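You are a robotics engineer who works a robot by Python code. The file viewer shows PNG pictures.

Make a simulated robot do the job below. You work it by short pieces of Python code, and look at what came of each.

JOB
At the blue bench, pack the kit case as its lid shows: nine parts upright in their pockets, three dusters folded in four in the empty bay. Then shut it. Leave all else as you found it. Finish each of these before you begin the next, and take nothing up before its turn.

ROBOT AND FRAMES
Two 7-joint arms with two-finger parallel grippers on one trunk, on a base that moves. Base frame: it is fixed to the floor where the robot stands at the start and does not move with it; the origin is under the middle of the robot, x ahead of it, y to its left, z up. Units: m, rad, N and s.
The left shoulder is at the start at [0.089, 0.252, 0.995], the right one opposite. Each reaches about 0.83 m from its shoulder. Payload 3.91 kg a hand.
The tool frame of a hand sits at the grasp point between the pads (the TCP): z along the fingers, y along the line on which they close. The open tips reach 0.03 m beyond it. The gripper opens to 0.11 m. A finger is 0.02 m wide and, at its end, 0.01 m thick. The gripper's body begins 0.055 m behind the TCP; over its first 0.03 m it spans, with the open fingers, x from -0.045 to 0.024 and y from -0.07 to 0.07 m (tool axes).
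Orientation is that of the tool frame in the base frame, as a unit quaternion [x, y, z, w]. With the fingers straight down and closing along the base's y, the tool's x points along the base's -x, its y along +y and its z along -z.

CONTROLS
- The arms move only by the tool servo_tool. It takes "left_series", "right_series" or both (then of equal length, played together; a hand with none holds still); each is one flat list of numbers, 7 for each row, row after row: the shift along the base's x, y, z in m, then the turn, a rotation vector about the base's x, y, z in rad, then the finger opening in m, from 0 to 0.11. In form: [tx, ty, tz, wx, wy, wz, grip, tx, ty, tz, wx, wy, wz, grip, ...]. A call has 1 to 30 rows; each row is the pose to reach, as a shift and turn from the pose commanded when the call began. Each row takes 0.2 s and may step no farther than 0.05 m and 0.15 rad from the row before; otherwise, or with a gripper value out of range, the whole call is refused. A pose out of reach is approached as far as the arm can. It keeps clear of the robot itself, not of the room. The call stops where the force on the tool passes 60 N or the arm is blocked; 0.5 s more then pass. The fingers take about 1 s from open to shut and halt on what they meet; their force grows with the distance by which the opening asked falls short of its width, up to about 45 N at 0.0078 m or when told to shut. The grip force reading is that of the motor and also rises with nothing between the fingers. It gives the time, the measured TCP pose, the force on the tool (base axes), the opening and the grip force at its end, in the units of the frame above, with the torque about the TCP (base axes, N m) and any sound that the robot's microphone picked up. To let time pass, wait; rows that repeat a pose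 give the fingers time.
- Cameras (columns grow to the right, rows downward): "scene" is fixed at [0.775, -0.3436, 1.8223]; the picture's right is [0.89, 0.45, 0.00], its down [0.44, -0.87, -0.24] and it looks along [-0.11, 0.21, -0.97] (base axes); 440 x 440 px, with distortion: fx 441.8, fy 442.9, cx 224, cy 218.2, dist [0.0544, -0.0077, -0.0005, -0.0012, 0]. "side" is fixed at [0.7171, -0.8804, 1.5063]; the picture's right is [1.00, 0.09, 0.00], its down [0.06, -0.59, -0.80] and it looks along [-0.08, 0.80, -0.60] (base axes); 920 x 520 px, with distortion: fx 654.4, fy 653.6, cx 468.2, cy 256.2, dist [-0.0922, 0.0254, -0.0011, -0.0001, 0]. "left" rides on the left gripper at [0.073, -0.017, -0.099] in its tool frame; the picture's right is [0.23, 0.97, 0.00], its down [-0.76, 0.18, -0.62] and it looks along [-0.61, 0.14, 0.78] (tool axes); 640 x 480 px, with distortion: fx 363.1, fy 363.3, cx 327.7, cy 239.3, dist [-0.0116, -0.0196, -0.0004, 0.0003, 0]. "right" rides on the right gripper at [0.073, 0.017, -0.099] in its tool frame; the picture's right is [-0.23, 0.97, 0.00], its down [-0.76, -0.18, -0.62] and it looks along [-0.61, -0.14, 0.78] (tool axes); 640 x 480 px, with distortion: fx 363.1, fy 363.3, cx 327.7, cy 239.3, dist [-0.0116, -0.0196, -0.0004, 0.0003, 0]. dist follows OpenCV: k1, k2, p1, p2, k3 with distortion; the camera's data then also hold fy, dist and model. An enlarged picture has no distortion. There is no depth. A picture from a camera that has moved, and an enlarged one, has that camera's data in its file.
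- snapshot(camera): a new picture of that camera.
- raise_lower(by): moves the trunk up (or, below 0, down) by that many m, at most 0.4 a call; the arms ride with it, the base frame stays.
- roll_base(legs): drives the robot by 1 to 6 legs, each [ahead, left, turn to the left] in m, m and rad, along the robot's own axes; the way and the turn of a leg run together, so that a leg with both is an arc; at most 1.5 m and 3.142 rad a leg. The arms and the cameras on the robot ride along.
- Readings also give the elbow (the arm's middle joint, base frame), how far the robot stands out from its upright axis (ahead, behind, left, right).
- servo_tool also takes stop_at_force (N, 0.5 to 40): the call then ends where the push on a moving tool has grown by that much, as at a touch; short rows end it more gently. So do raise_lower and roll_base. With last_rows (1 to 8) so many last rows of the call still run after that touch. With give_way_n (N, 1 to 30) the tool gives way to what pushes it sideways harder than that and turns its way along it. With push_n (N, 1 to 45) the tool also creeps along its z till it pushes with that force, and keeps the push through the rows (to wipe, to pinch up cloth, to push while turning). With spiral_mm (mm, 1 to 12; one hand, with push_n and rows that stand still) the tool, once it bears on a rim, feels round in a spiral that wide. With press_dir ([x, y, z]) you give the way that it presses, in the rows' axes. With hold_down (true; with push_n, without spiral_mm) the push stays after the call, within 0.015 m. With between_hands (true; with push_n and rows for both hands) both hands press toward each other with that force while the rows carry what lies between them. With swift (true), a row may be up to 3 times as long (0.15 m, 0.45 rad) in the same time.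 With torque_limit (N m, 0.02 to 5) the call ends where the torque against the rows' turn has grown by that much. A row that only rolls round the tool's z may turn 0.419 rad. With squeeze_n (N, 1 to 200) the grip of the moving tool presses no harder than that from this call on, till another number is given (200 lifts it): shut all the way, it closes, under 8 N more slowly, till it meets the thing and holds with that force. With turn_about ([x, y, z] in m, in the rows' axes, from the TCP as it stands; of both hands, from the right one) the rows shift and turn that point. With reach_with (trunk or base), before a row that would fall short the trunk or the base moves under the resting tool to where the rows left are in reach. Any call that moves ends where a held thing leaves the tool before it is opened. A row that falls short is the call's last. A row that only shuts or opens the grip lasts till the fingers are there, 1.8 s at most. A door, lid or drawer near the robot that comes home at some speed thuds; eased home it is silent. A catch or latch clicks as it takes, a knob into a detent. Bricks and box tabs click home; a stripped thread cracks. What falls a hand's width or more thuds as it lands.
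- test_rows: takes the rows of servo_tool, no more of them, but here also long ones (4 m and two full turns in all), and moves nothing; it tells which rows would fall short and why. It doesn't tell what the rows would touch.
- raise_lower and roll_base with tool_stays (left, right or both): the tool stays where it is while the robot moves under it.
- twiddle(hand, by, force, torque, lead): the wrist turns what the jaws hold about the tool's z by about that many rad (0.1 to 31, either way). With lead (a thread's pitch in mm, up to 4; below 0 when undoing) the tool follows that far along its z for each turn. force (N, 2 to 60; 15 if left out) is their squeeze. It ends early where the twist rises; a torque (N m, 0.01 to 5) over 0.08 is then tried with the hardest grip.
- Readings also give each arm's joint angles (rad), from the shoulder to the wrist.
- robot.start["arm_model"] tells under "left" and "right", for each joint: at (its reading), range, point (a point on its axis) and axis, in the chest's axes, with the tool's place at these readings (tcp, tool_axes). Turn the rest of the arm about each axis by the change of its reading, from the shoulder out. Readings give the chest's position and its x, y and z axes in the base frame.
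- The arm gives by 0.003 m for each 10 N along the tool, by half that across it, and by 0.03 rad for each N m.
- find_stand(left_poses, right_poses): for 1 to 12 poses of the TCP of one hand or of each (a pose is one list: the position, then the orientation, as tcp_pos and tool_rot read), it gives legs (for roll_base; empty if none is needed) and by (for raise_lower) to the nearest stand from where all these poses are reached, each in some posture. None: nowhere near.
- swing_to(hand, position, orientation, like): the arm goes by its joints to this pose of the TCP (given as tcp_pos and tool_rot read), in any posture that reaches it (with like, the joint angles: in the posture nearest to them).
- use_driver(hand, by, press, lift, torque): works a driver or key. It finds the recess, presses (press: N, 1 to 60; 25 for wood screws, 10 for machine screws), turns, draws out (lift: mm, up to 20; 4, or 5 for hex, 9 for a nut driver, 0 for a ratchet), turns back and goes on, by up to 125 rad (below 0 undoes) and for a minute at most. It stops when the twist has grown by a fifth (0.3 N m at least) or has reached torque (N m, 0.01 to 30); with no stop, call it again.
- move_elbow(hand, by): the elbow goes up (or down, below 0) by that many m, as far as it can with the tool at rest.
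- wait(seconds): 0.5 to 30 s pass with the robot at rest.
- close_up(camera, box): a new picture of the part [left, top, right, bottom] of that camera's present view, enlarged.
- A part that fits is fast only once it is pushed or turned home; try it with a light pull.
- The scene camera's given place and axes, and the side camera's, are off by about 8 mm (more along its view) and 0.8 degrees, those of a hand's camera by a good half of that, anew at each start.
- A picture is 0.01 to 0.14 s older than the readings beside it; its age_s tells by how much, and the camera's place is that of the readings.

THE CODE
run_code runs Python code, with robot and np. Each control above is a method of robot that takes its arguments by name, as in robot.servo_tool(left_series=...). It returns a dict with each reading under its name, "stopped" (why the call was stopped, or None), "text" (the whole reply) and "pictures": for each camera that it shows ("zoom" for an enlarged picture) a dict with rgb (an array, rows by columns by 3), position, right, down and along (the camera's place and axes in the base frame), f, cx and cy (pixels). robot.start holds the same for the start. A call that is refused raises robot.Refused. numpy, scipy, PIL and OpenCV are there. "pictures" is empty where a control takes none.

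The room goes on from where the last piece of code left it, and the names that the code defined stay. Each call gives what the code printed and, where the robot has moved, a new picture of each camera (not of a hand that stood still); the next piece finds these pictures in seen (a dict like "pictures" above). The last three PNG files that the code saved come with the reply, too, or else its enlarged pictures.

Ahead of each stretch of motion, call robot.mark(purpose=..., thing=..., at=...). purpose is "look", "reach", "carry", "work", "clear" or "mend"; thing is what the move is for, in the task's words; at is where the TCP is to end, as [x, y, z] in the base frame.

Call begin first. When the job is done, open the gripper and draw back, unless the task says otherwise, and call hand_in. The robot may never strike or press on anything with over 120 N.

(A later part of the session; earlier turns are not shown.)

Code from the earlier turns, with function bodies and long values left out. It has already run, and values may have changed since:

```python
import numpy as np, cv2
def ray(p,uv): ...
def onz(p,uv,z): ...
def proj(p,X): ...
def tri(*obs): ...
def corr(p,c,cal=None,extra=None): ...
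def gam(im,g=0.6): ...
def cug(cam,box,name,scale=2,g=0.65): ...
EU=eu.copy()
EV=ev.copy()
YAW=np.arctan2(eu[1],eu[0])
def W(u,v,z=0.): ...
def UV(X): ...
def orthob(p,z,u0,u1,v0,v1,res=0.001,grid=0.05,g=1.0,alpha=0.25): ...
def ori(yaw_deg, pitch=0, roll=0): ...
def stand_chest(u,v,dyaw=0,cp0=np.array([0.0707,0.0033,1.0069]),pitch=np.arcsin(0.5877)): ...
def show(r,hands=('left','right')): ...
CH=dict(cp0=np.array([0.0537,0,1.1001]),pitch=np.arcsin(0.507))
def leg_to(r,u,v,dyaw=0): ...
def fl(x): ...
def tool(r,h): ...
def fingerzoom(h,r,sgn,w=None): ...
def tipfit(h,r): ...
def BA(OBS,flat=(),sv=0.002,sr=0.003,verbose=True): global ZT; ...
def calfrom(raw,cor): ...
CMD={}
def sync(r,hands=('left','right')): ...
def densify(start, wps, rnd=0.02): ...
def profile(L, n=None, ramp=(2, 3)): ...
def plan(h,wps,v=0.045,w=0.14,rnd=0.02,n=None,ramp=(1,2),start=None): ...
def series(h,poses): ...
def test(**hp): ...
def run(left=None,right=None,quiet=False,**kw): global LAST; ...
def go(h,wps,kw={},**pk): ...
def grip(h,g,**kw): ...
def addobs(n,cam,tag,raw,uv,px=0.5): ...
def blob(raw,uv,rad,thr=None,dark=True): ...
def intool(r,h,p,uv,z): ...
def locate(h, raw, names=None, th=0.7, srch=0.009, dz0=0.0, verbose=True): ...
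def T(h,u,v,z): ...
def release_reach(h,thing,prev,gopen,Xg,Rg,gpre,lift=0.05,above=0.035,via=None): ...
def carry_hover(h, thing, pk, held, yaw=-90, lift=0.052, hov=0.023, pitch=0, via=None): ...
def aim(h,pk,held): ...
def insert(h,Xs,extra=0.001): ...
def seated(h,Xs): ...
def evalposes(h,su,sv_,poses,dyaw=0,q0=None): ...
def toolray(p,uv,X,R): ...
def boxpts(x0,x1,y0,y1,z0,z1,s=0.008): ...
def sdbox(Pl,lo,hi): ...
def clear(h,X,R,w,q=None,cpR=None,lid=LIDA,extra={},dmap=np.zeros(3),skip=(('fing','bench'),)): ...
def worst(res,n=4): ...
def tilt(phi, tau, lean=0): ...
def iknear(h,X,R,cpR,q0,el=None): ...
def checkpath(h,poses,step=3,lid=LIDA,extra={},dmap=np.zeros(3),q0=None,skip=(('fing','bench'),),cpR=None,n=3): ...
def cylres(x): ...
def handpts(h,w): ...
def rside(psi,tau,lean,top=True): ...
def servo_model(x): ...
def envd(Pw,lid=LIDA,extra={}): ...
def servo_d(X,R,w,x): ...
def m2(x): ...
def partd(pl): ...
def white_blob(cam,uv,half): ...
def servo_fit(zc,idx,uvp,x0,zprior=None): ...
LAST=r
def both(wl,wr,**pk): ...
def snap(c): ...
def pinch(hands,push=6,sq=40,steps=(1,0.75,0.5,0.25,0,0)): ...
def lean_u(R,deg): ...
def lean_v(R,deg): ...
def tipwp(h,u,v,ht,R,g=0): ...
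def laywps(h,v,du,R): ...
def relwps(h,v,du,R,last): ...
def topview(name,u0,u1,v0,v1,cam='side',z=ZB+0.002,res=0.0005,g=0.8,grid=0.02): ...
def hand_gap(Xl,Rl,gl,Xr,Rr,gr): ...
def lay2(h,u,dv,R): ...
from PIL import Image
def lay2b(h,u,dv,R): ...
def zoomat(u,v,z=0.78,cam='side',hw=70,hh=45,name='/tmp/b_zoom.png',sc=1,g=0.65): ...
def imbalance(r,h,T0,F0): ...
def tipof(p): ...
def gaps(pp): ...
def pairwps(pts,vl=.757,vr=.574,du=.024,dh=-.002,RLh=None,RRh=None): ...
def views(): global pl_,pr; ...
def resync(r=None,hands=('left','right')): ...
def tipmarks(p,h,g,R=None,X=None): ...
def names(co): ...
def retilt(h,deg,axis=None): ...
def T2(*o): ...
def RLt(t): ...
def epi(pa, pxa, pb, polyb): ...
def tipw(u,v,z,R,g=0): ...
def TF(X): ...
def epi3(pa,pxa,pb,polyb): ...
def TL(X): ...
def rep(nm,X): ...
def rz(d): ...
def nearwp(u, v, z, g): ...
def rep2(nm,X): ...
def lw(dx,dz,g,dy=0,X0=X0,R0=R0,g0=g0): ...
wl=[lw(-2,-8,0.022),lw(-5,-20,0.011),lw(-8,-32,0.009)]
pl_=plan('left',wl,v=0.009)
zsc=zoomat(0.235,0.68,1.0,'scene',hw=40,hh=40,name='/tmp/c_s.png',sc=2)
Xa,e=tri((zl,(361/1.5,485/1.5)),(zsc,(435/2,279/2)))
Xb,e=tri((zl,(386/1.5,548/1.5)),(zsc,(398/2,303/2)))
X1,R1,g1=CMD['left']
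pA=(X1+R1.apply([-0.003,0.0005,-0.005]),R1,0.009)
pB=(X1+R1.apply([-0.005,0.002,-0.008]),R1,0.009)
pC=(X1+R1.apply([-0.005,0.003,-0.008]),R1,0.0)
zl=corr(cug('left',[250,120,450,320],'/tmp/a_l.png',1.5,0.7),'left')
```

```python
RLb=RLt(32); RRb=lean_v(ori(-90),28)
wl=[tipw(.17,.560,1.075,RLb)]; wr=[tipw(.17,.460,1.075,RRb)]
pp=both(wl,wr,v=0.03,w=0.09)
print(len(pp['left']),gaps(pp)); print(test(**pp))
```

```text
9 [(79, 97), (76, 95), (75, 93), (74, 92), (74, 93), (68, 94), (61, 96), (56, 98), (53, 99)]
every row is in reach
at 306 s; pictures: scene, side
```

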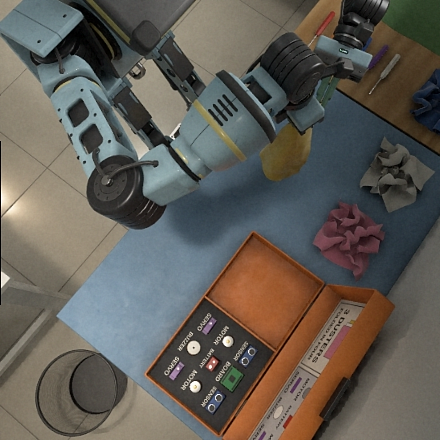

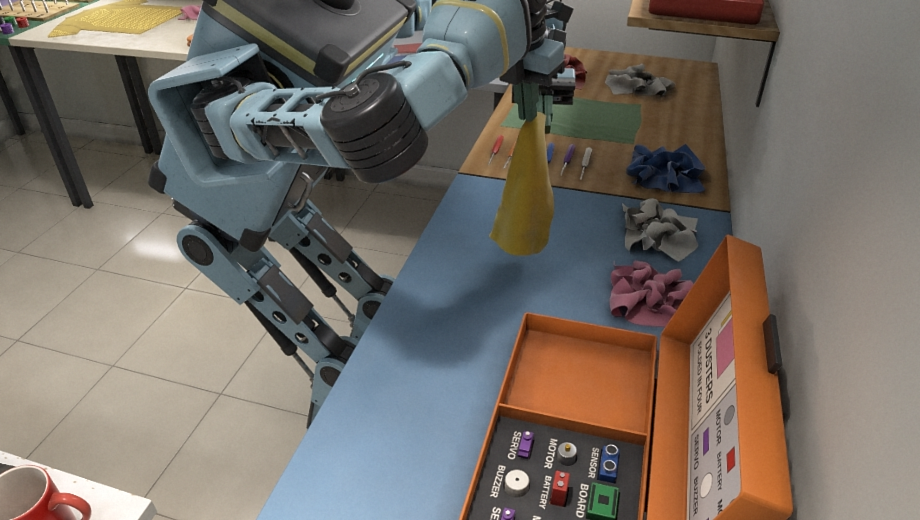

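```python
ZF=0.771
def baywps(pts,vl=.389,vr=.287,RL_=None,RR_=None,g=0):
    RL_=RL_ or RLb; RR_=RR_ or RRb
    return [tipw(u,vl,ZF+h,RL_,g) for u,h in pts],[tipw(u,vr,ZF+h,RR_,g) for u,h in pts]
pts=[(.28,.30),(.285,.235),(.35,.17),(.42,.12),(.35,.08),(.295,.014)]
bl,br=baywps(pts)
ql=checkpath('left',pp['left'],step=4); qr=checkpath('right',pp['right'],step=4)
for su,sv in [(-.15,.50),(-.16,.44),(-.2,.44),(-.2,.38)]:
    print('stand',su,sv)
    cpR=stand_chest(su,sv,0,**CH)
    checkpath('left',bl,step=1,cpR=cpR,q0=ql); checkpath('right',br,step=1,cpR=cpR,q0=qr)
```

```text
0 [ 211.  690. 1020.] e0.000 m0.45 el [0.05 1.14 1.1 ] [('wrist-shelf', 101), ('fore-shelf', 115), ('body-shelf', 120)]
4 [ 188.  626. 1063.] e0.000 m0.57 el [0.09 1.06 1.18] [('fore-shelf', 116), ('wrist-shelf', 140), ('elbow-shelf', 141)]
8 [ 170.  574. 1097.] e0.000 m0.43 el [0.1  0.97 1.23] [('fore-shelf', 144), ('elbow-shelf', 145), ('upper-shelf', 173)]
0 [ 201.  582. 1092.] e0.000 m0.36 el [0.09 0.27 1.17] [('cam-shelf', 249), ('fing-case', 297), ('fing-shelf', 310)]
4 [ 184.  507. 1095.] e0.000 m0.39 el [0.04 0.19 1.14] [('fing-case', 278), ('upper-bench', 302), ('body-lid', 313)]
8 [ 170.  448. 1098.] e0.000 m0.39 el [-0.    0.15  1.12] [('fing-case', 275), ('elbow-bench', 293), ('upper-bench', 295)]
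stand -0.15 0.5
0 [ 280.  403. 1093.] e0.000 m0.42 el [0.22 0.81 1.23] [('elbow-shelf', 75), ('upper-shelf', 80), ('fore-shelf', 152)]
1 [ 285.  403. 1028.] e0.000 m0.51 el [0.23 0.81 1.2 ] [('elbow-shelf', 60), ('upper-shelf', 65), ('fore-shelf', 142)]
2 [350. 403. 963.] e0.000 m0.61 el [0.25 0.79 1.15] [('elbow-shelf', 57), ('upper-shelf', 62), ('body-lid', 106)]
3 [420. 403. 913.] e0.000 m0.52 el [0.25 0.76 1.11] [('body-lid', 26), ('fing-lid', 55), ('cam-lid', 65)]
4 [350. 403. 873.] e0.000 m0.59 el [0.25 0.79 1.11] [('fing-case', 54), ('elbow-shelf', 58), ('upper-shelf', 63)]
5 [295. 403. 807.] e0.000 m0.57 el [0.25 0.78 1.09] [('fing-case', 16), ('body-case', 44), ('elbow-shelf', 62)]
0 [ 280.  275. 1094.] e0.000 m0.40 el [ 0.11 -0.03  1.12] [('body-lid', 221), ('fing-lid', 233), ('body-wall', 251)]
1 [ 285.  275. 1029.] e0.000 m0.46 el [ 0.1  -0.04  1.09] [('body-lid', 186), ('fing-case', 199), ('fing-lid', 216)]
2 [350. 275. 964.] e0.000 m0.59 el [ 0.12 -0.02  1.07] [('body-lid', 107), ('fing-case', 138), ('cam-lid', 149)]
3 [420. 275. 914.] e0.000 m0.62 el [0.16 0.02 1.05] [('body-lid', 35), ('cam-lid', 64), ('wrist-lid', 72)]
4 [350. 275. 874.] e0.000 m0.67 el [ 0.12 -0.02  1.04] [('fing-case', 55), ('fing-lid', 106), ('body-lid', 106)]
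5 [295. 275. 808.] e0.000 m0.51 el [ 0.08 -0.04  1.02] [('fing-case', 19), ('body-case', 43), ('body-bench', 72)]
stand -0.16 0.44
0 [ 280.  403. 1093.] e0.000 m0.44 el [0.2  0.8  1.22] [('elbow-shelf', 92), ('upper-shelf', 97), ('fore-shelf', 159)]
1 [ 285.  403. 1028.] e0.000 m0.53 el [0.21 0.8  1.19] [('elbow-shelf', 79), ('upper-shelf', 84), ('fore-shelf', 150)]
2 [350. 403. 963.] e0.000 m0.68 el [0.23 0.79 1.15] [('elbow-shelf', 76), ('upper-shelf', 81), ('body-lid', 106)]
3 [420. 403. 913.] e0.000 m0.67 el [0.24 0.75 1.1 ] [('body-lid', 26), ('fing-lid', 55), ('cam-lid', 65)]
4 [350. 403. 873.] e0.000 m0.75 el [0.23 0.78 1.1 ] [('fing-case', 54), ('elbow-shelf', 76), ('upper-shelf', 81)]
5 [295. 403. 807.] e0.000 m0.60 el [0.23 0.78 1.08] [('fing-case', 16), ('body-case', 44), ('body-bench', 66)]
0 [ 280.  275. 1094.] e0.000 m0.46 el [ 0.14 -0.05  1.13] [('body-lid', 221), ('fing-lid', 233), ('body-wall', 251)]
1 [ 285.  275. 1029.] e0.000 m0.48 el [ 0.13 -0.06  1.1 ] [('body-lid', 186), ('fing-case', 199), ('fing-lid', 216)]
2 [350. 275. 964.] e0.000 m0.63 el [ 0.15 -0.04  1.07] [('body-lid', 107), ('fing-case', 138), ('cam-lid', 149)]
3 [420. 275. 914.] e0.000 m0.65 el [ 0.18 -0.01  1.05] [('body-lid', 35), ('cam-lid', 64), ('wrist-lid', 72)]
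4 [350. 275. 874.] e0.000 m0.70 el [ 0.14 -0.04  1.03] [('fing-case', 55), ('fing-lid', 106), ('body-lid', 106)]
5 [295. 275. 808.] e0.000 m0.53 el [ 0.11 -0.06  1.01] [('fing-case', 19), ('body-case', 43), ('body-bench', 72)]
stand -0.2 0.44
0 [ 280.  403. 1093.] e0.000 m0.48 el [0.17 0.79 1.21] [('elbow-shelf', 124), ('upper-shelf', 129), ('fore-shelf', 174)]
1 [ 285.  403. 1028.] e0.000 m0.57 el [0.18 0.79 1.18] [('elbow-shelf', 113), ('upper-shelf', 118), ('fore-shelf', 165)]
2 [350. 403. 963.] e0.000 m0.71 el [0.19 0.77 1.14] [('body-lid', 106), ('elbow-shelf', 113), ('upper-shelf', 118)]
3 [420. 403. 913.] e0.000 m0.58 el [0.2  0.72 1.1 ] [('body-lid', 26), ('fing-lid', 55), ('cam-lid', 65)]
4 [350. 403. 873.] e0.000 m0.71 el [0.2  0.77 1.09] [('fing-case', 54), ('body-lid', 81), ('body-case', 103)]
5 [295. 403. 807.] e0.000 m0.67 el [0.19 0.78 1.07] [('fing-case', 16), ('body-case', 44), ('body-bench', 66)]
0 [ 280.  275. 1094.] e0.000 m0.43 el [ 0.11 -0.04  1.13] [('body-lid', 221), ('fing-lid', 233), ('body-wall', 251)]
1 [ 285.  275. 1029.] e0.000 m0.54 el [ 0.11 -0.05  1.1 ] [('body-lid', 186), ('fing-case', 199), ('fing-lid', 216)]
2 [350. 275. 964.] e0.000 m0.60 el [ 0.13 -0.02  1.07] [('body-lid', 107), ('fing-case', 138), ('cam-lid', 149)]
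3 [420. 275. 914.] e0.000 m0.62 el [0.16 0.02 1.05] [('body-lid', 35), ('cam-lid', 64), ('wrist-lid', 72)]
4 [350. 275. 874.] e0.000 m0.74 el [ 0.12 -0.02  1.03] [('fing-case', 55), ('fing-lid', 106), ('body-lid', 106)]
5 [295. 275. 808.] e0.000 m0.69 el [ 0.09 -0.05  1.  ] [('fing-case', 19), ('body-case', 43), ('body-bench', 72)]
stand -0.2 0.38
0 [ 280.  403. 1093.] e0.000 m0.48 el [0.15 0.78 1.2 ] [('elbow-shelf', 143), ('upper-shelf', 148), ('fore-shelf', 183)]
1 [ 285.  403. 1028.] e0.000 m0.58 el [0.16 0.78 1.17] [('elbow-shelf', 134), ('upper-shelf', 139), ('fore-shelf', 175)]
2 [350. 403. 963.] e0.000 m0.72 el [0.18 0.76 1.13] [('body-lid', 106), ('elbow-shelf', 131), ('fing-lid', 134)]
3 [420. 403. 913.] e0.000 m0.74 el [0.19 0.71 1.1 ] [('body-lid', 26), ('fing-lid', 55), ('cam-lid', 65)]
4 [350. 403. 873.] e0.000 m0.81 el [0.18 0.76 1.09] [('fing-case', 54), ('body-lid', 81), ('body-case', 103)]
5 [295. 403. 807.] e0.000 m0.69 el [0.17 0.77 1.07] [('fing-case', 16), ('body-case', 44), ('body-bench', 66)]
0 [ 280.  275. 1094.] e0.000 m0.48 el [ 0.14 -0.06  1.13] [('body-lid', 221), ('fing-lid', 233), ('body-wall', 251)]
1 [ 285.  275. 1029.] e0.000 m0.58 el [ 0.14 -0.07  1.1 ] [('body-lid', 186), ('fing-case', 199), ('fing-lid', 216)]
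2 [350. 275. 964.] e0.000 m0.64 el [ 0.16 -0.05  1.07] [('body-lid', 107), ('fing-case', 138), ('cam-lid', 149)]
3 [420. 275. 914.] e0.000 m0.66 el [ 0.18 -0.    1.05] [('body-lid', 35), ('cam-lid', 64), ('wrist-lid', 72)]
4 [350. 275. 874.] e0.000 m0.78 el [ 0.15 -0.05  1.03] [('fing-case', 55), ('fing-lid', 106), ('body-lid', 106)]
5 [295. 275. 808.] e0.000 m0.70 el [ 0.12 -0.07  1.  ] [('fing-case', 19), ('body-case', 43), ('body-bench', 72)]
at 306 s; pictures: none, as the robot has not moved
```

```python
wl=[tipw(.205,.615,1.075,RLb)]; wr=[tipw(.205,.515,1.075,RRb)]
pp=both(wl,wr,v=0.025,w=0.09)
print(len(pp['left']),gaps(pp)); t=test(**pp); print(t); assert 'every row' in t
robot.mark(purpose='carry',thing='yellow duster',at=fl(wr[-1][0]))
r=run(**pp)
zs=zoomat(0.205,0.565,0.95,'side',hw=110,hh=110,name='/tmp/c_s.png')
```

```text
9 [(79, 97), (76, 95), (75, 93), (74, 92), (74, 93), (68, 94), (61, 96), (56, 98), (53, 99)]
every row is in reach
t=308.3 stopped=None
  left uvz [ 205.1  628.5 1096.8] ypr [ 90.  -31.9   0.2] w 0.0021 gf 45.1 F [-2.2, -1.2, 0.7] q [ 2.48  0.37 -1.57  1.65 -1.04  1.15 -0.3 ] el [0.1  1.01 1.21]
  right uvz [ 205.   503.7 1097.9] ypr [-90.  -28.2   0.3] w 0.0018 gf 45.0 F [0.0, 1.3, -0.1] q [ 2.19  0.83 -1.16  1.83 -1.14  1.58 -0.46] el [0.04 0.19 1.13]
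   > left joints allow a turn about the tool's z of: [2.793, -3.665] | right joints allow a turn about the tool's z of: [3.84, -2.618]
at 309 s; pictures: scene, right, left, side, c_s.png
```

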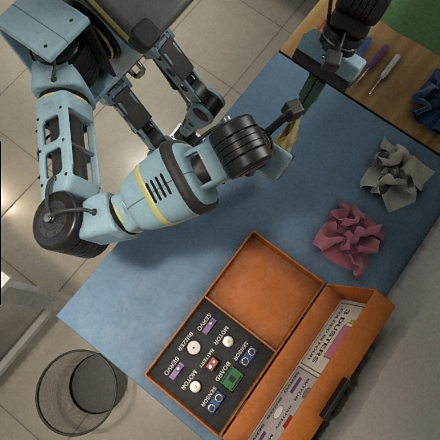

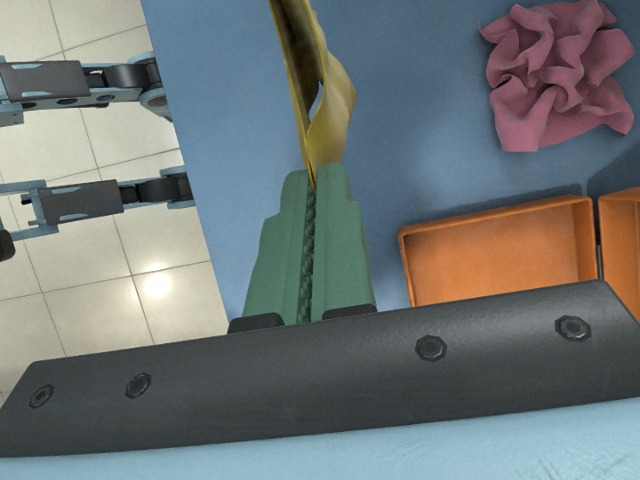

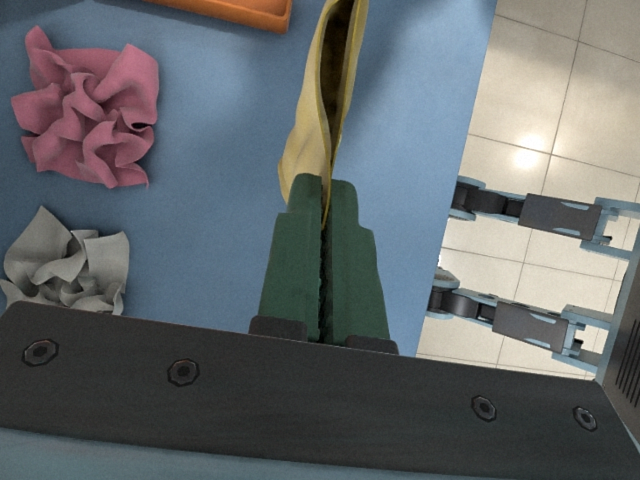

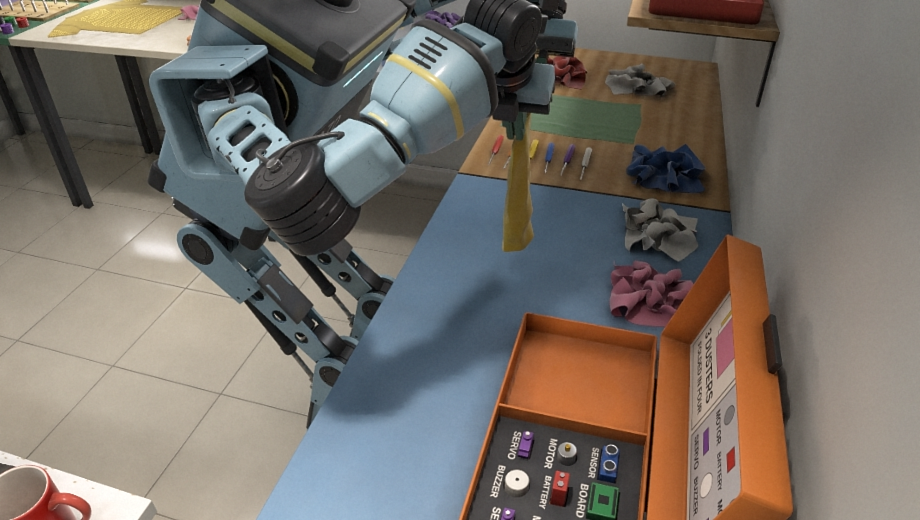

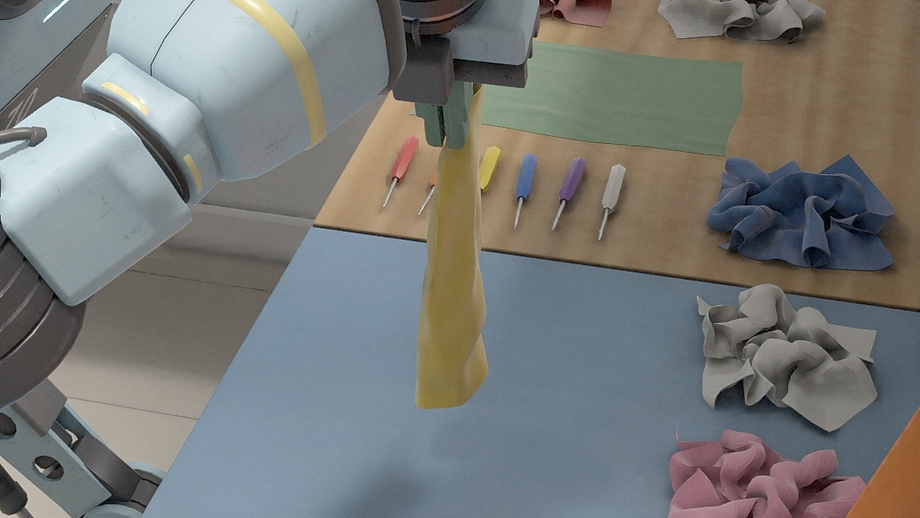

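```python
leg=leg_to(LAST,-.2,.44); print(leg)
robot.mark(purpose='carry',thing='yellow duster',at=fl(tipw(.28,.288,1.075,RRb)[0]))
r=robot.roll_base(legs=[leg]); sync(r); LAST=r; show(r,['left','right'])
x,y,h=r['robot x, y, heading']; print(UV(np.array([x,y,0])),np.degrees(h-YAW))
print([np.round(UV(tipof(CMD[h]))*1000) for h in('left','right')])
zs=zoomat(0.3,0.34,0.9,'side',hw=140,hh=120,name='/tmp/c_s.png')
for c in ('left','right'):
    Image.fromarray(gam(snap(c)['rgb'],0.7)).resize((960,720),Image.LANCZOS).save('/tmp/a_%s.png'%c)
```

```text
[0.07523936660041386, -0.22733082217447348, 0.004098603259719863]
t=311.7 stopped=None
  left uvz [ 281.3  399.8 1096.8] ypr [ 90.4 -32.    0.2] w 0.0021 gf 44.5 F [-1.8, -2.0, 0.6] q [ 2.48  0.37 -1.57  1.65 -1.04  1.15 -0.29] el [0.17 0.78 1.21]
  right uvz [ 281.8  274.5 1098.1] ypr [-89.8 -28.    0.4] w 0.0018 gf 44.9 F [-0.3, 1.6, -0.1] q [ 2.19  0.83 -1.16  1.83 -1.14  1.58 -0.46] el [ 0.12 -0.04  1.13]
[-0.1926  0.4372  0.    ] 0.22353356742414923
[array([ 281.,  386., 1074.]), array([ 282.,  287., 1075.])]
at 313 s; pictures: scene, right, left, side, c_s.png, a_left.png, a_right.png
```

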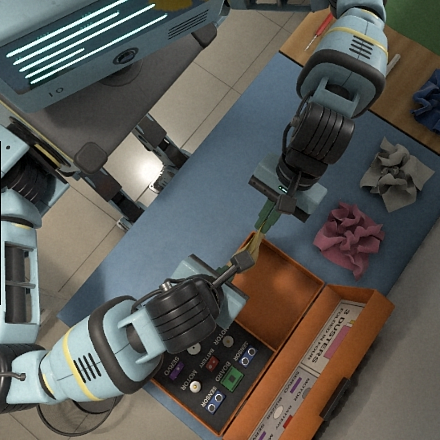

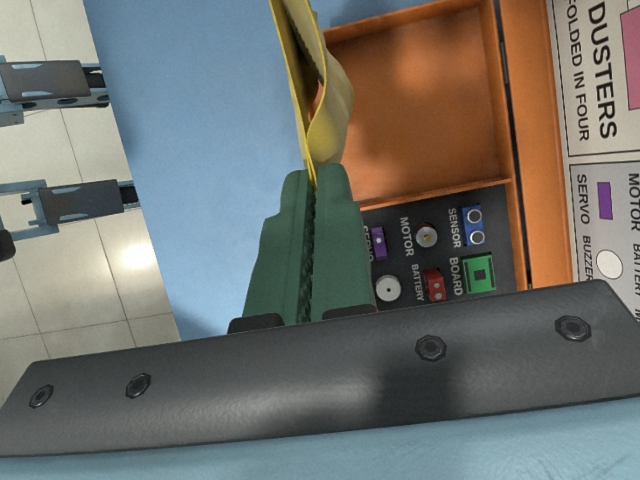

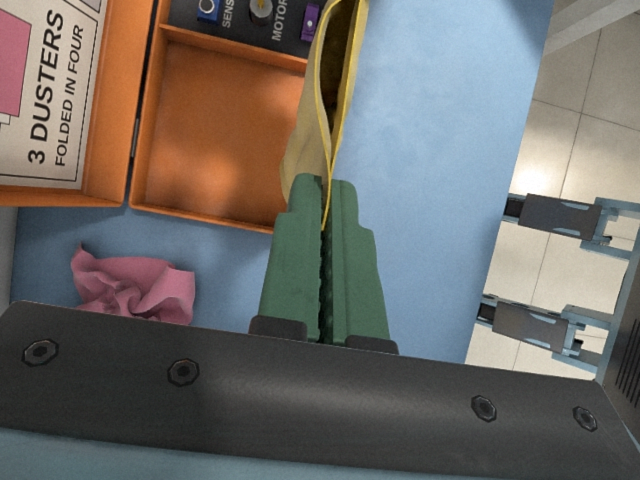

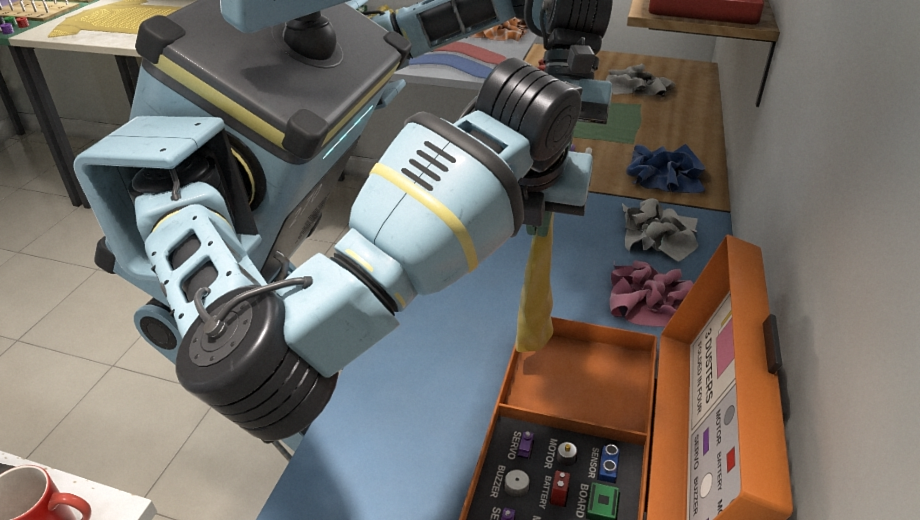

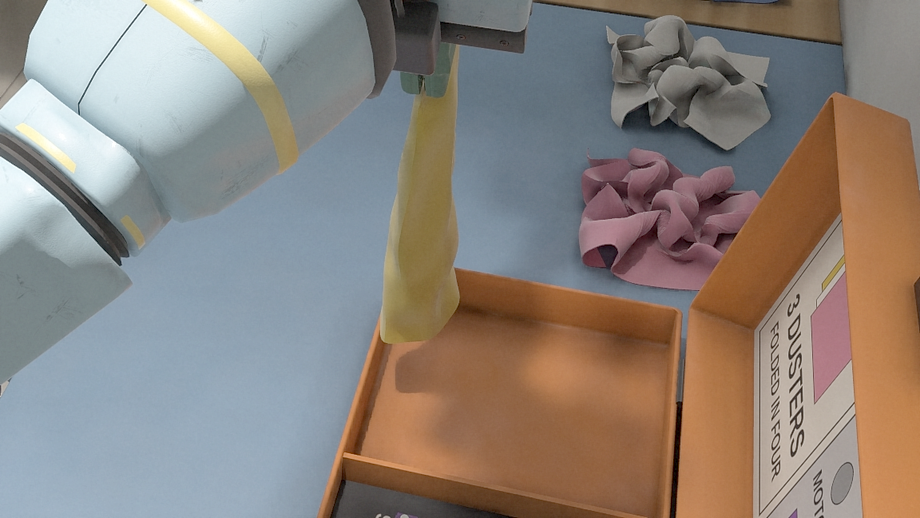

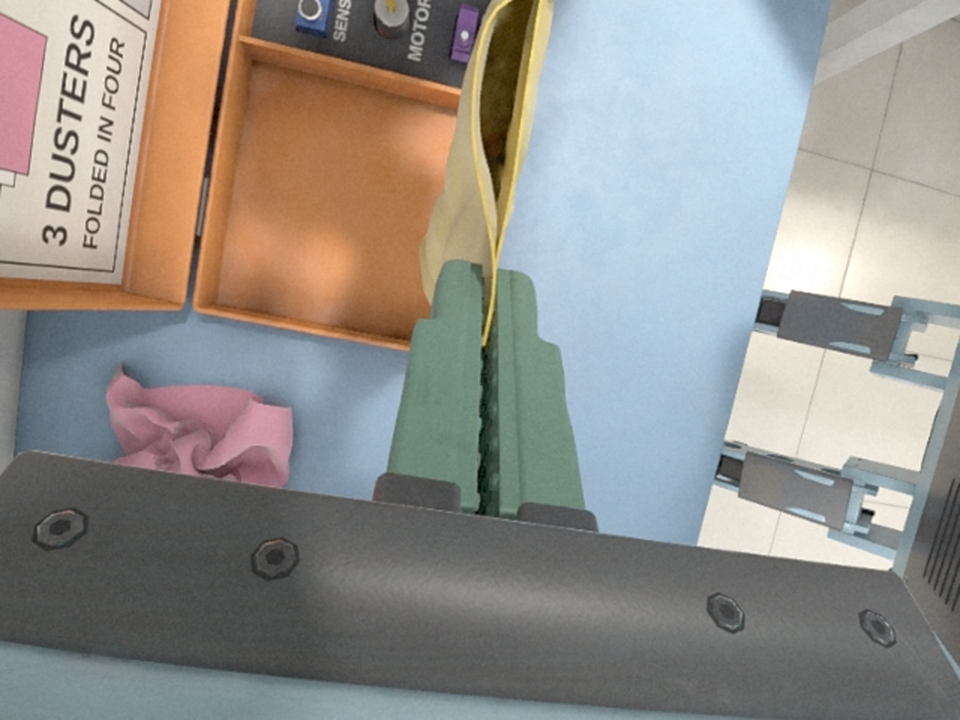

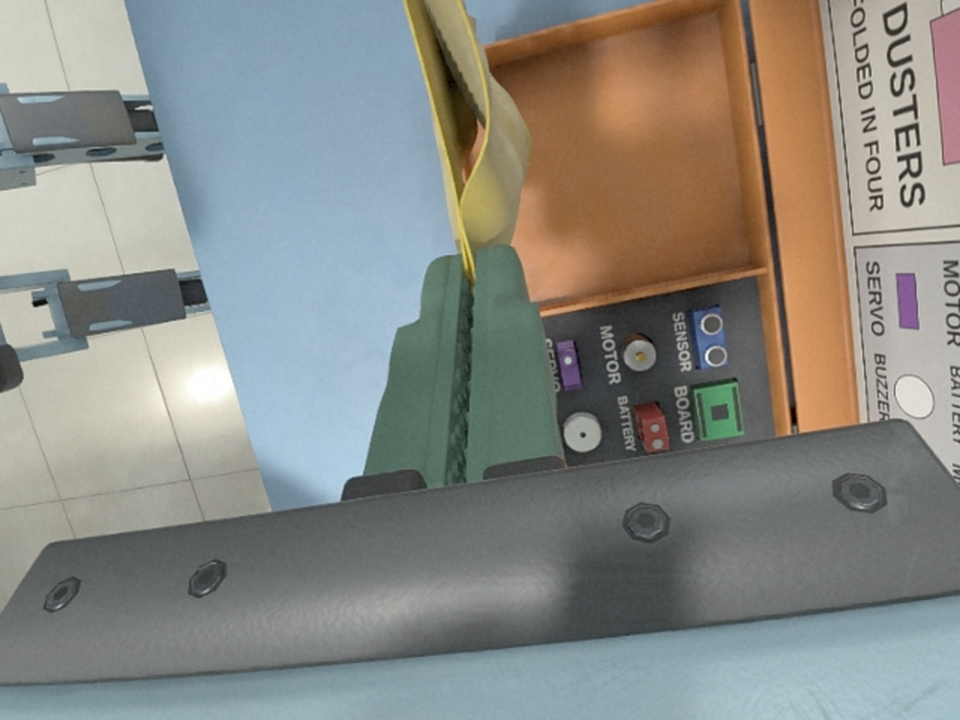

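```python
def onv(p,px,v):
    o,d=ray(p,px); t=(v-UV(o)[1])/(d@EV); return np.round(UV(o+t*d)*1000)
def onu(p,px,u):
    o,d=ray(p,px); t=(u-UV(o)[0])/(d@EU); return np.round(UV(o+t*d)*1000)
for px in [(383,341),(410,342),(428,340),(459,298)]:
    print(px,[onv(zs,px,v) for v in (.27,.29,.39)])
print('right tip',onv(zs,(422,95),.287))
pr=snap('right'); pl=snap('left')
for nm,p,pxs in (('R',pr,[(766/1.5,270/1.5),(742/1.5,0)]),('L',pl,[(240/1.5,36/1.5),(195/1.5,310/1.5),(408/1.5,348/1.5)])):
    for px in pxs: print(nm,np.round(UV(onz(p,px,.804))*1000))
for px in [(343,453),(681,310),(457,269)]: print('S',np.round(UV(onz(zs,px,.804))*1000))
```

```text
(383, 341) [array([268., 270., 882.]), array([264., 290., 862.]), array([247., 390., 759.])]
(410, 342) [array([284., 270., 886.]), array([281., 290., 866.]), array([267., 390., 764.])]
(428, 340) [array([295., 270., 891.]), array([293., 290., 870.]), array([280., 390., 769.])]
(459, 298) [array([311., 270., 930.]), array([309., 290., 911.]), array([299., 390., 817.])]
right tip [ 278.  287. 1059.]
R [451. 245. 804.]
R [456. 427. 804.]
L [451. 240. 804.]
L [454. 432. 804.]
L [299. 431. 804.]
S [251. 242. 804.]
S [453. 433. 804.]
S [291. 433. 804.]
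at 313 s; pictures: none, as the robot has not moved
```

```python
zl=corr(cug('left',[220,0,420,230],'/tmp/a_l.png',1.5,0.7),'left')
zsc=zoomat(0.28,0.34,0.9,'scene',hw=45,hh=45,name='/tmp/c_s.png',sc=2)
zs2=zoomat(0.28,0.33,0.85,'side',hw=50,hh=40,name='/tmp/d_s.png')
for z_ in (.87,.85,.83):
    for v_ in (.28,.32,.39):
        print(z_,v_,np.round(proj(zl,[W(.28,v_,z_)])[0]*1.5),np.round(proj(zsc,[W(.28,v_,z_)])[0]*2),np.round(proj(zs2,[W(.28,v_,z_)])[0]))
```

```text
0.87 0.28 [483. 266.] [272. 676.] [418. 352.]
0.87 0.32 [457. 401.] [381. 532.] [455. 222.]
0.87 0.39 [413. 630.] [566. 286.] [515.  16.]
0.85 0.28 [476. 284.] [272. 685.] [413. 418.]
0.85 0.32 [452. 412.] [378. 544.] [450. 289.]
0.85 0.39 [411. 628.] [560. 303.] [509.  81.]
0.83 0.28 [470. 301.] [272. 694.] [408. 483.]
0.83 0.32 [447. 422.] [376. 555.] [445. 353.]
0.83 0.39 [408. 627.] [555. 318.] [503. 145.]
at 313 s; pictures: a_l.png, c_s.png, d_s.png
```

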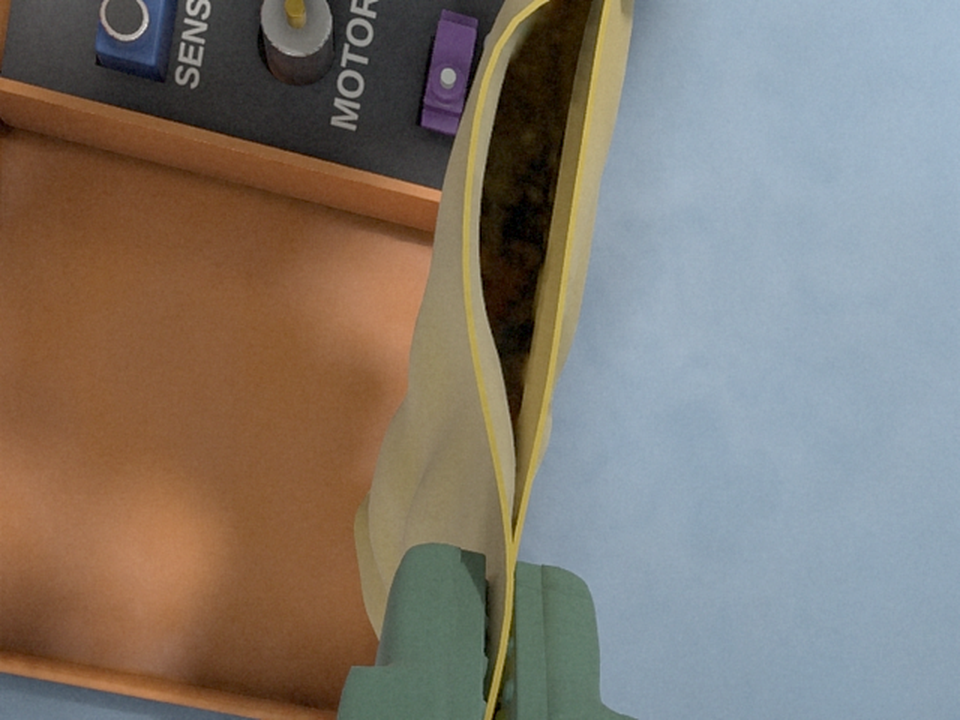

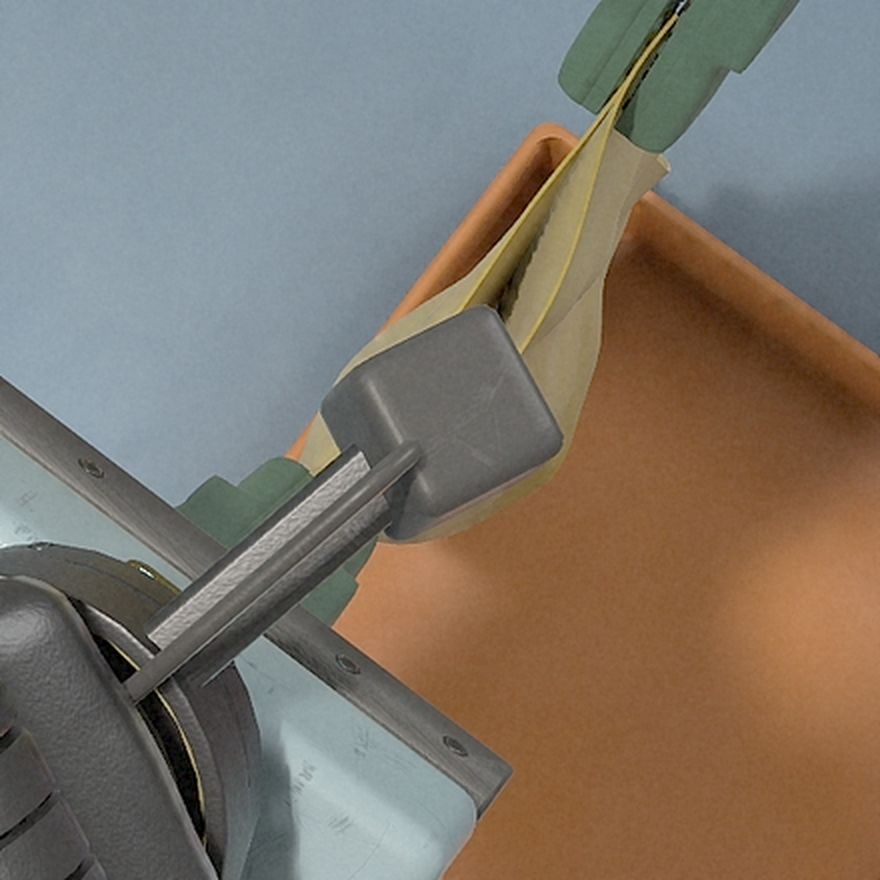

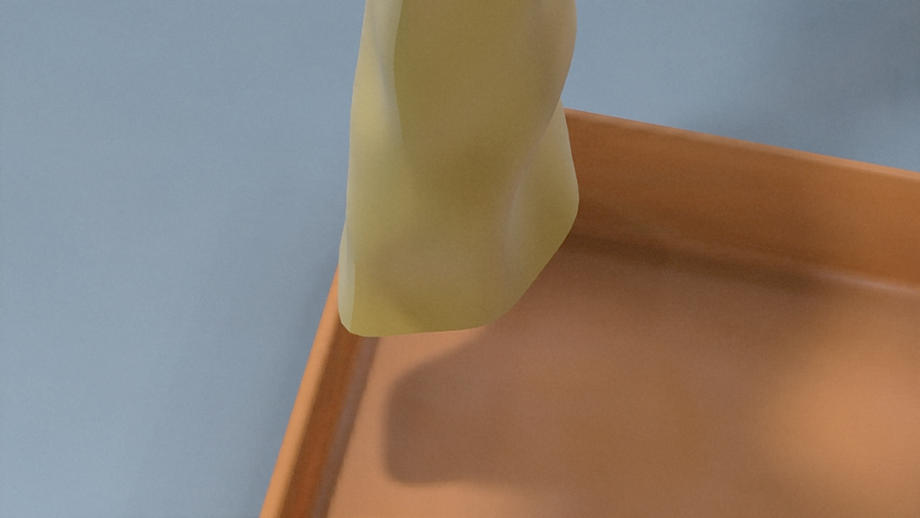

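```python
def bay2(pts,vl,vr,dl=0):
    return [tipw(u,vl,ZF+h+dl,RLb) for u,h in pts],[tipw(u,vr,ZF+h,RRb) for u,h in pts]
bl,br=bay2([(.287,.275),(.292,.236),(.322,.218),(.372,.175),(.415,.132)],.380,.278,-.008)
pp=both(bl,br,v=0.016,rnd=0.015)
print(len(pp['left']),gaps(pp)); t=test(**pp); print(t); assert 'every row' in t
checkpath('left',pp['left'],step=6); checkpath('right',pp['right'],step=6)
robot.mark(purpose='work',thing='yellow duster',at=fl(br[-1][0]))
r=run(**pp)
zs=zoomat(0.33,0.34,0.82,'side',hw=100,hh=75,name='/tmp/c_s.png')
for c in ('left','right'):
    Image.fromarray(gam(snap(c)['rgb'],0.7)).resize((960,720),Image.LANCZOS).save('/tmp/a_%s.png'%c)
```

```text
16 [(54, 100), (55, 101), (55, 102), (55, 102), (55, 102), (56, 102), (56, 102), (56, 102), (56, 102), (56, 102), (56, 102), (56, 102), (56, 102), (56, 102), (56, 102), (56, 102)]
every row is in reach
0 [ 283.  398. 1086.] e0.000 m0.50 el [0.17 0.78 1.21] [('elbow-shelf', 120), ('upper-shelf', 125), ('fore-shelf', 174)]
6 [ 319.  394. 1005.] e0.000 m0.64 el [0.19 0.78 1.16] [('elbow-shelf', 111), ('upper-shelf', 116), ('body-lid', 146)]
12 [390. 394. 942.] e0.000 m0.64 el [0.2  0.74 1.12] [('body-lid', 60), ('fing-lid', 92), ('cam-lid', 104)]
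15 [415. 394. 917.] e0.000 m0.58 el [0.21 0.72 1.1 ] [('body-lid', 30), ('fing-lid', 64), ('cam-lid', 71)]
0 [ 284.  272. 1088.] e0.000 m0.44 el [ 0.12 -0.04  1.12] [('body-lid', 215), ('fing-lid', 228), ('body-wall', 248)]
6 [ 322.  266. 1012.] e0.000 m0.54 el [ 0.12 -0.04  1.09] [('body-lid', 146), ('fing-lid', 178), ('fing-case', 183)]
12 [391. 266. 950.] e0.000 m0.59 el [ 0.15 -0.01  1.06] [('body-lid', 64), ('cam-lid', 107), ('fing-lid', 109)]
15 [415. 266. 926.] e0.000 m0.60 el [0.16 0.01 1.06] [('body-lid', 40), ('cam-lid', 74), ('wrist-lid', 84)]
t=316.3 stopped=None
  left uvz [414.4 390.9 916.3] ypr [ 90.4 -32.    0.4] w 0.0021 gf 44.9 F [-2.1, -3.7, 1.0] q [ 2.11  0.18 -1.66  1.11 -1.15  1.07 -0.74] el [0.21 0.72 1.1 ]
  right uvz [414.9 265.6 925.1] ypr [-90.  -28.3  -0.2] w 0.0018 gf 44.9 F [0.3, 3.5, -0.1] q [ 1.91  0.64 -1.26  1.34 -1.38  1.42 -0.9 ] el [0.16 0.01 1.05]
   > left joints allow a turn about the tool's z of: [2.269, -4.189] | right joints allow a turn about the tool's z of: [4.014, -2.094]
at 317 s; pictures: scene, right, left, side, c_s.png, a_left.png, a_right.png
```

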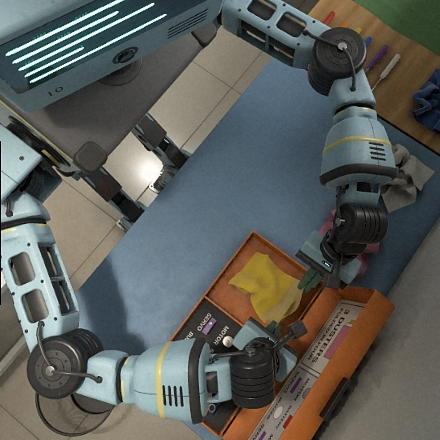

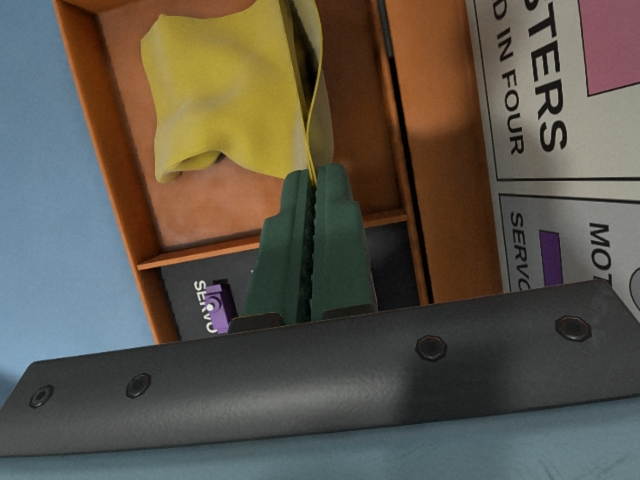

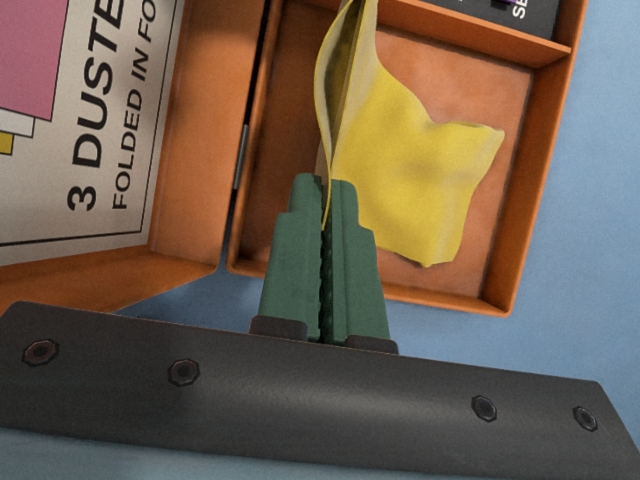

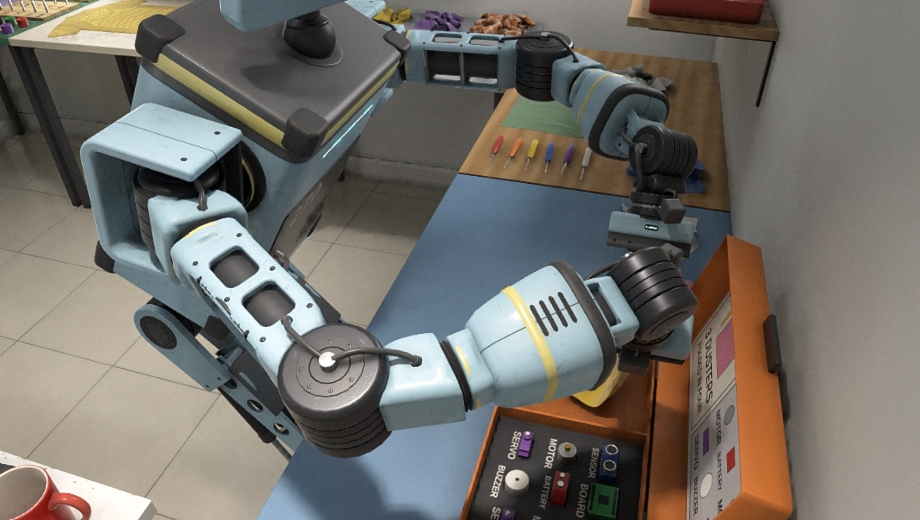

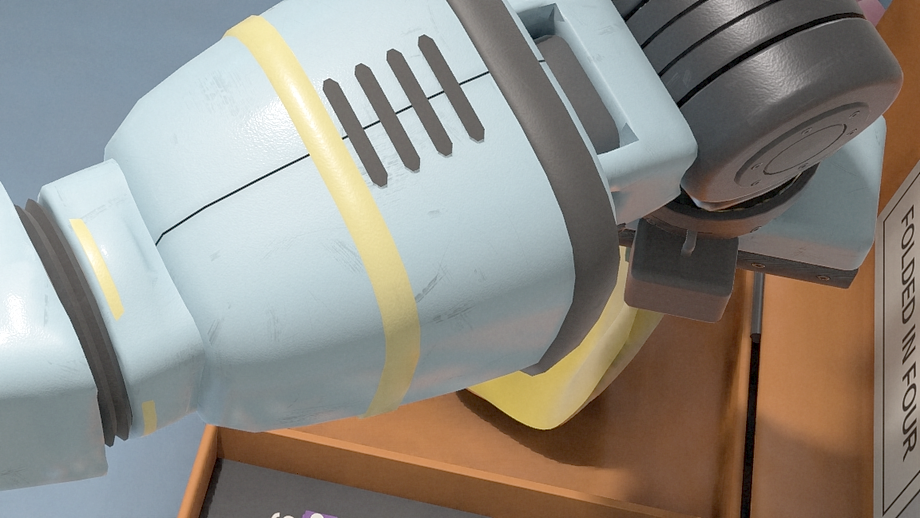

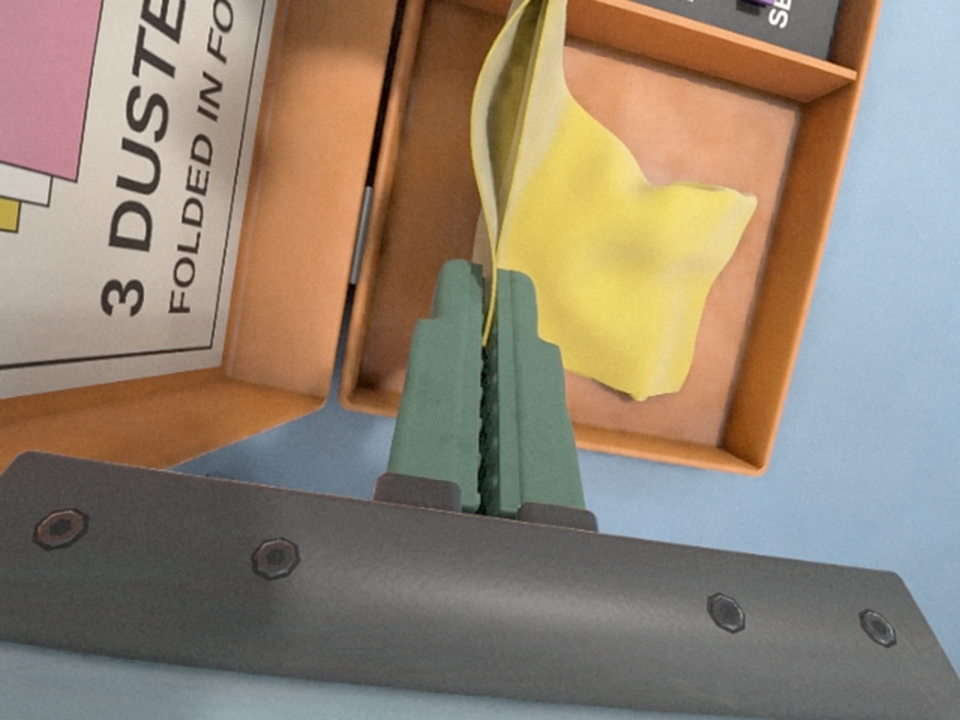

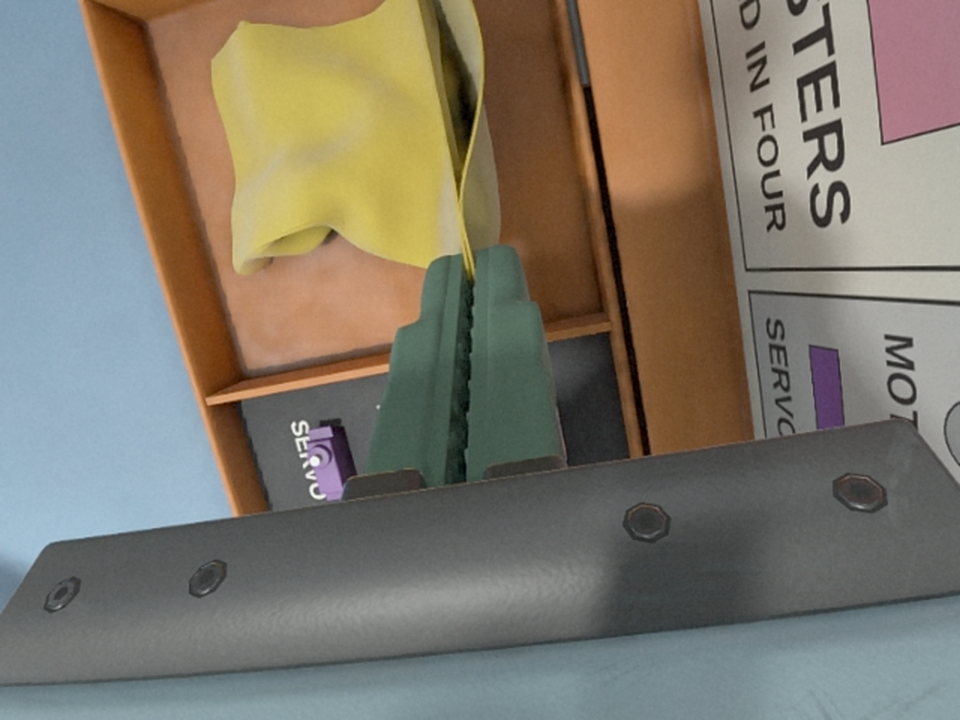

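```python
pr=snap('right'); pl=snap('left')
print('spine end',T2((pl,(756/1.5,197/1.5)),(pr,(240/1.5,272/1.5))))
print('corner b',T2((pl,(682/1.5,391/1.5)),(pr,(213/1.5,60/1.5))))
print('corner a',T2((pl,(641/1.5,400/1.5)),(pr,(241/1.5,22/1.5))))
print('kink',T2((pl,(648/1.5,184/1.5)),(pr,(332/1.5,230/1.5))))
Image.fromarray(orthob(pr,ZF+.004,.23,.47,.22,.45,0.0003,0.02,0.7)).save('/tmp/tr.png')
zsc=zoomat(0.35,0.34,0.8,'scene',hw=55,hh=55,name='/tmp/c_s.png',sc=2)
```

```text
spine end (array([282., 303., 790.]), [0.0008, 0.0008])
corner b (array([295., 401., 786.]), [0.0006, 0.0006])
corner a (array([319., 408., 797.]), [0.0013, 0.0013])
kink (array([339., 311., 799.]), [0.0018, 0.0018])
at 317 s; pictures: tr.png, c_s.png
```

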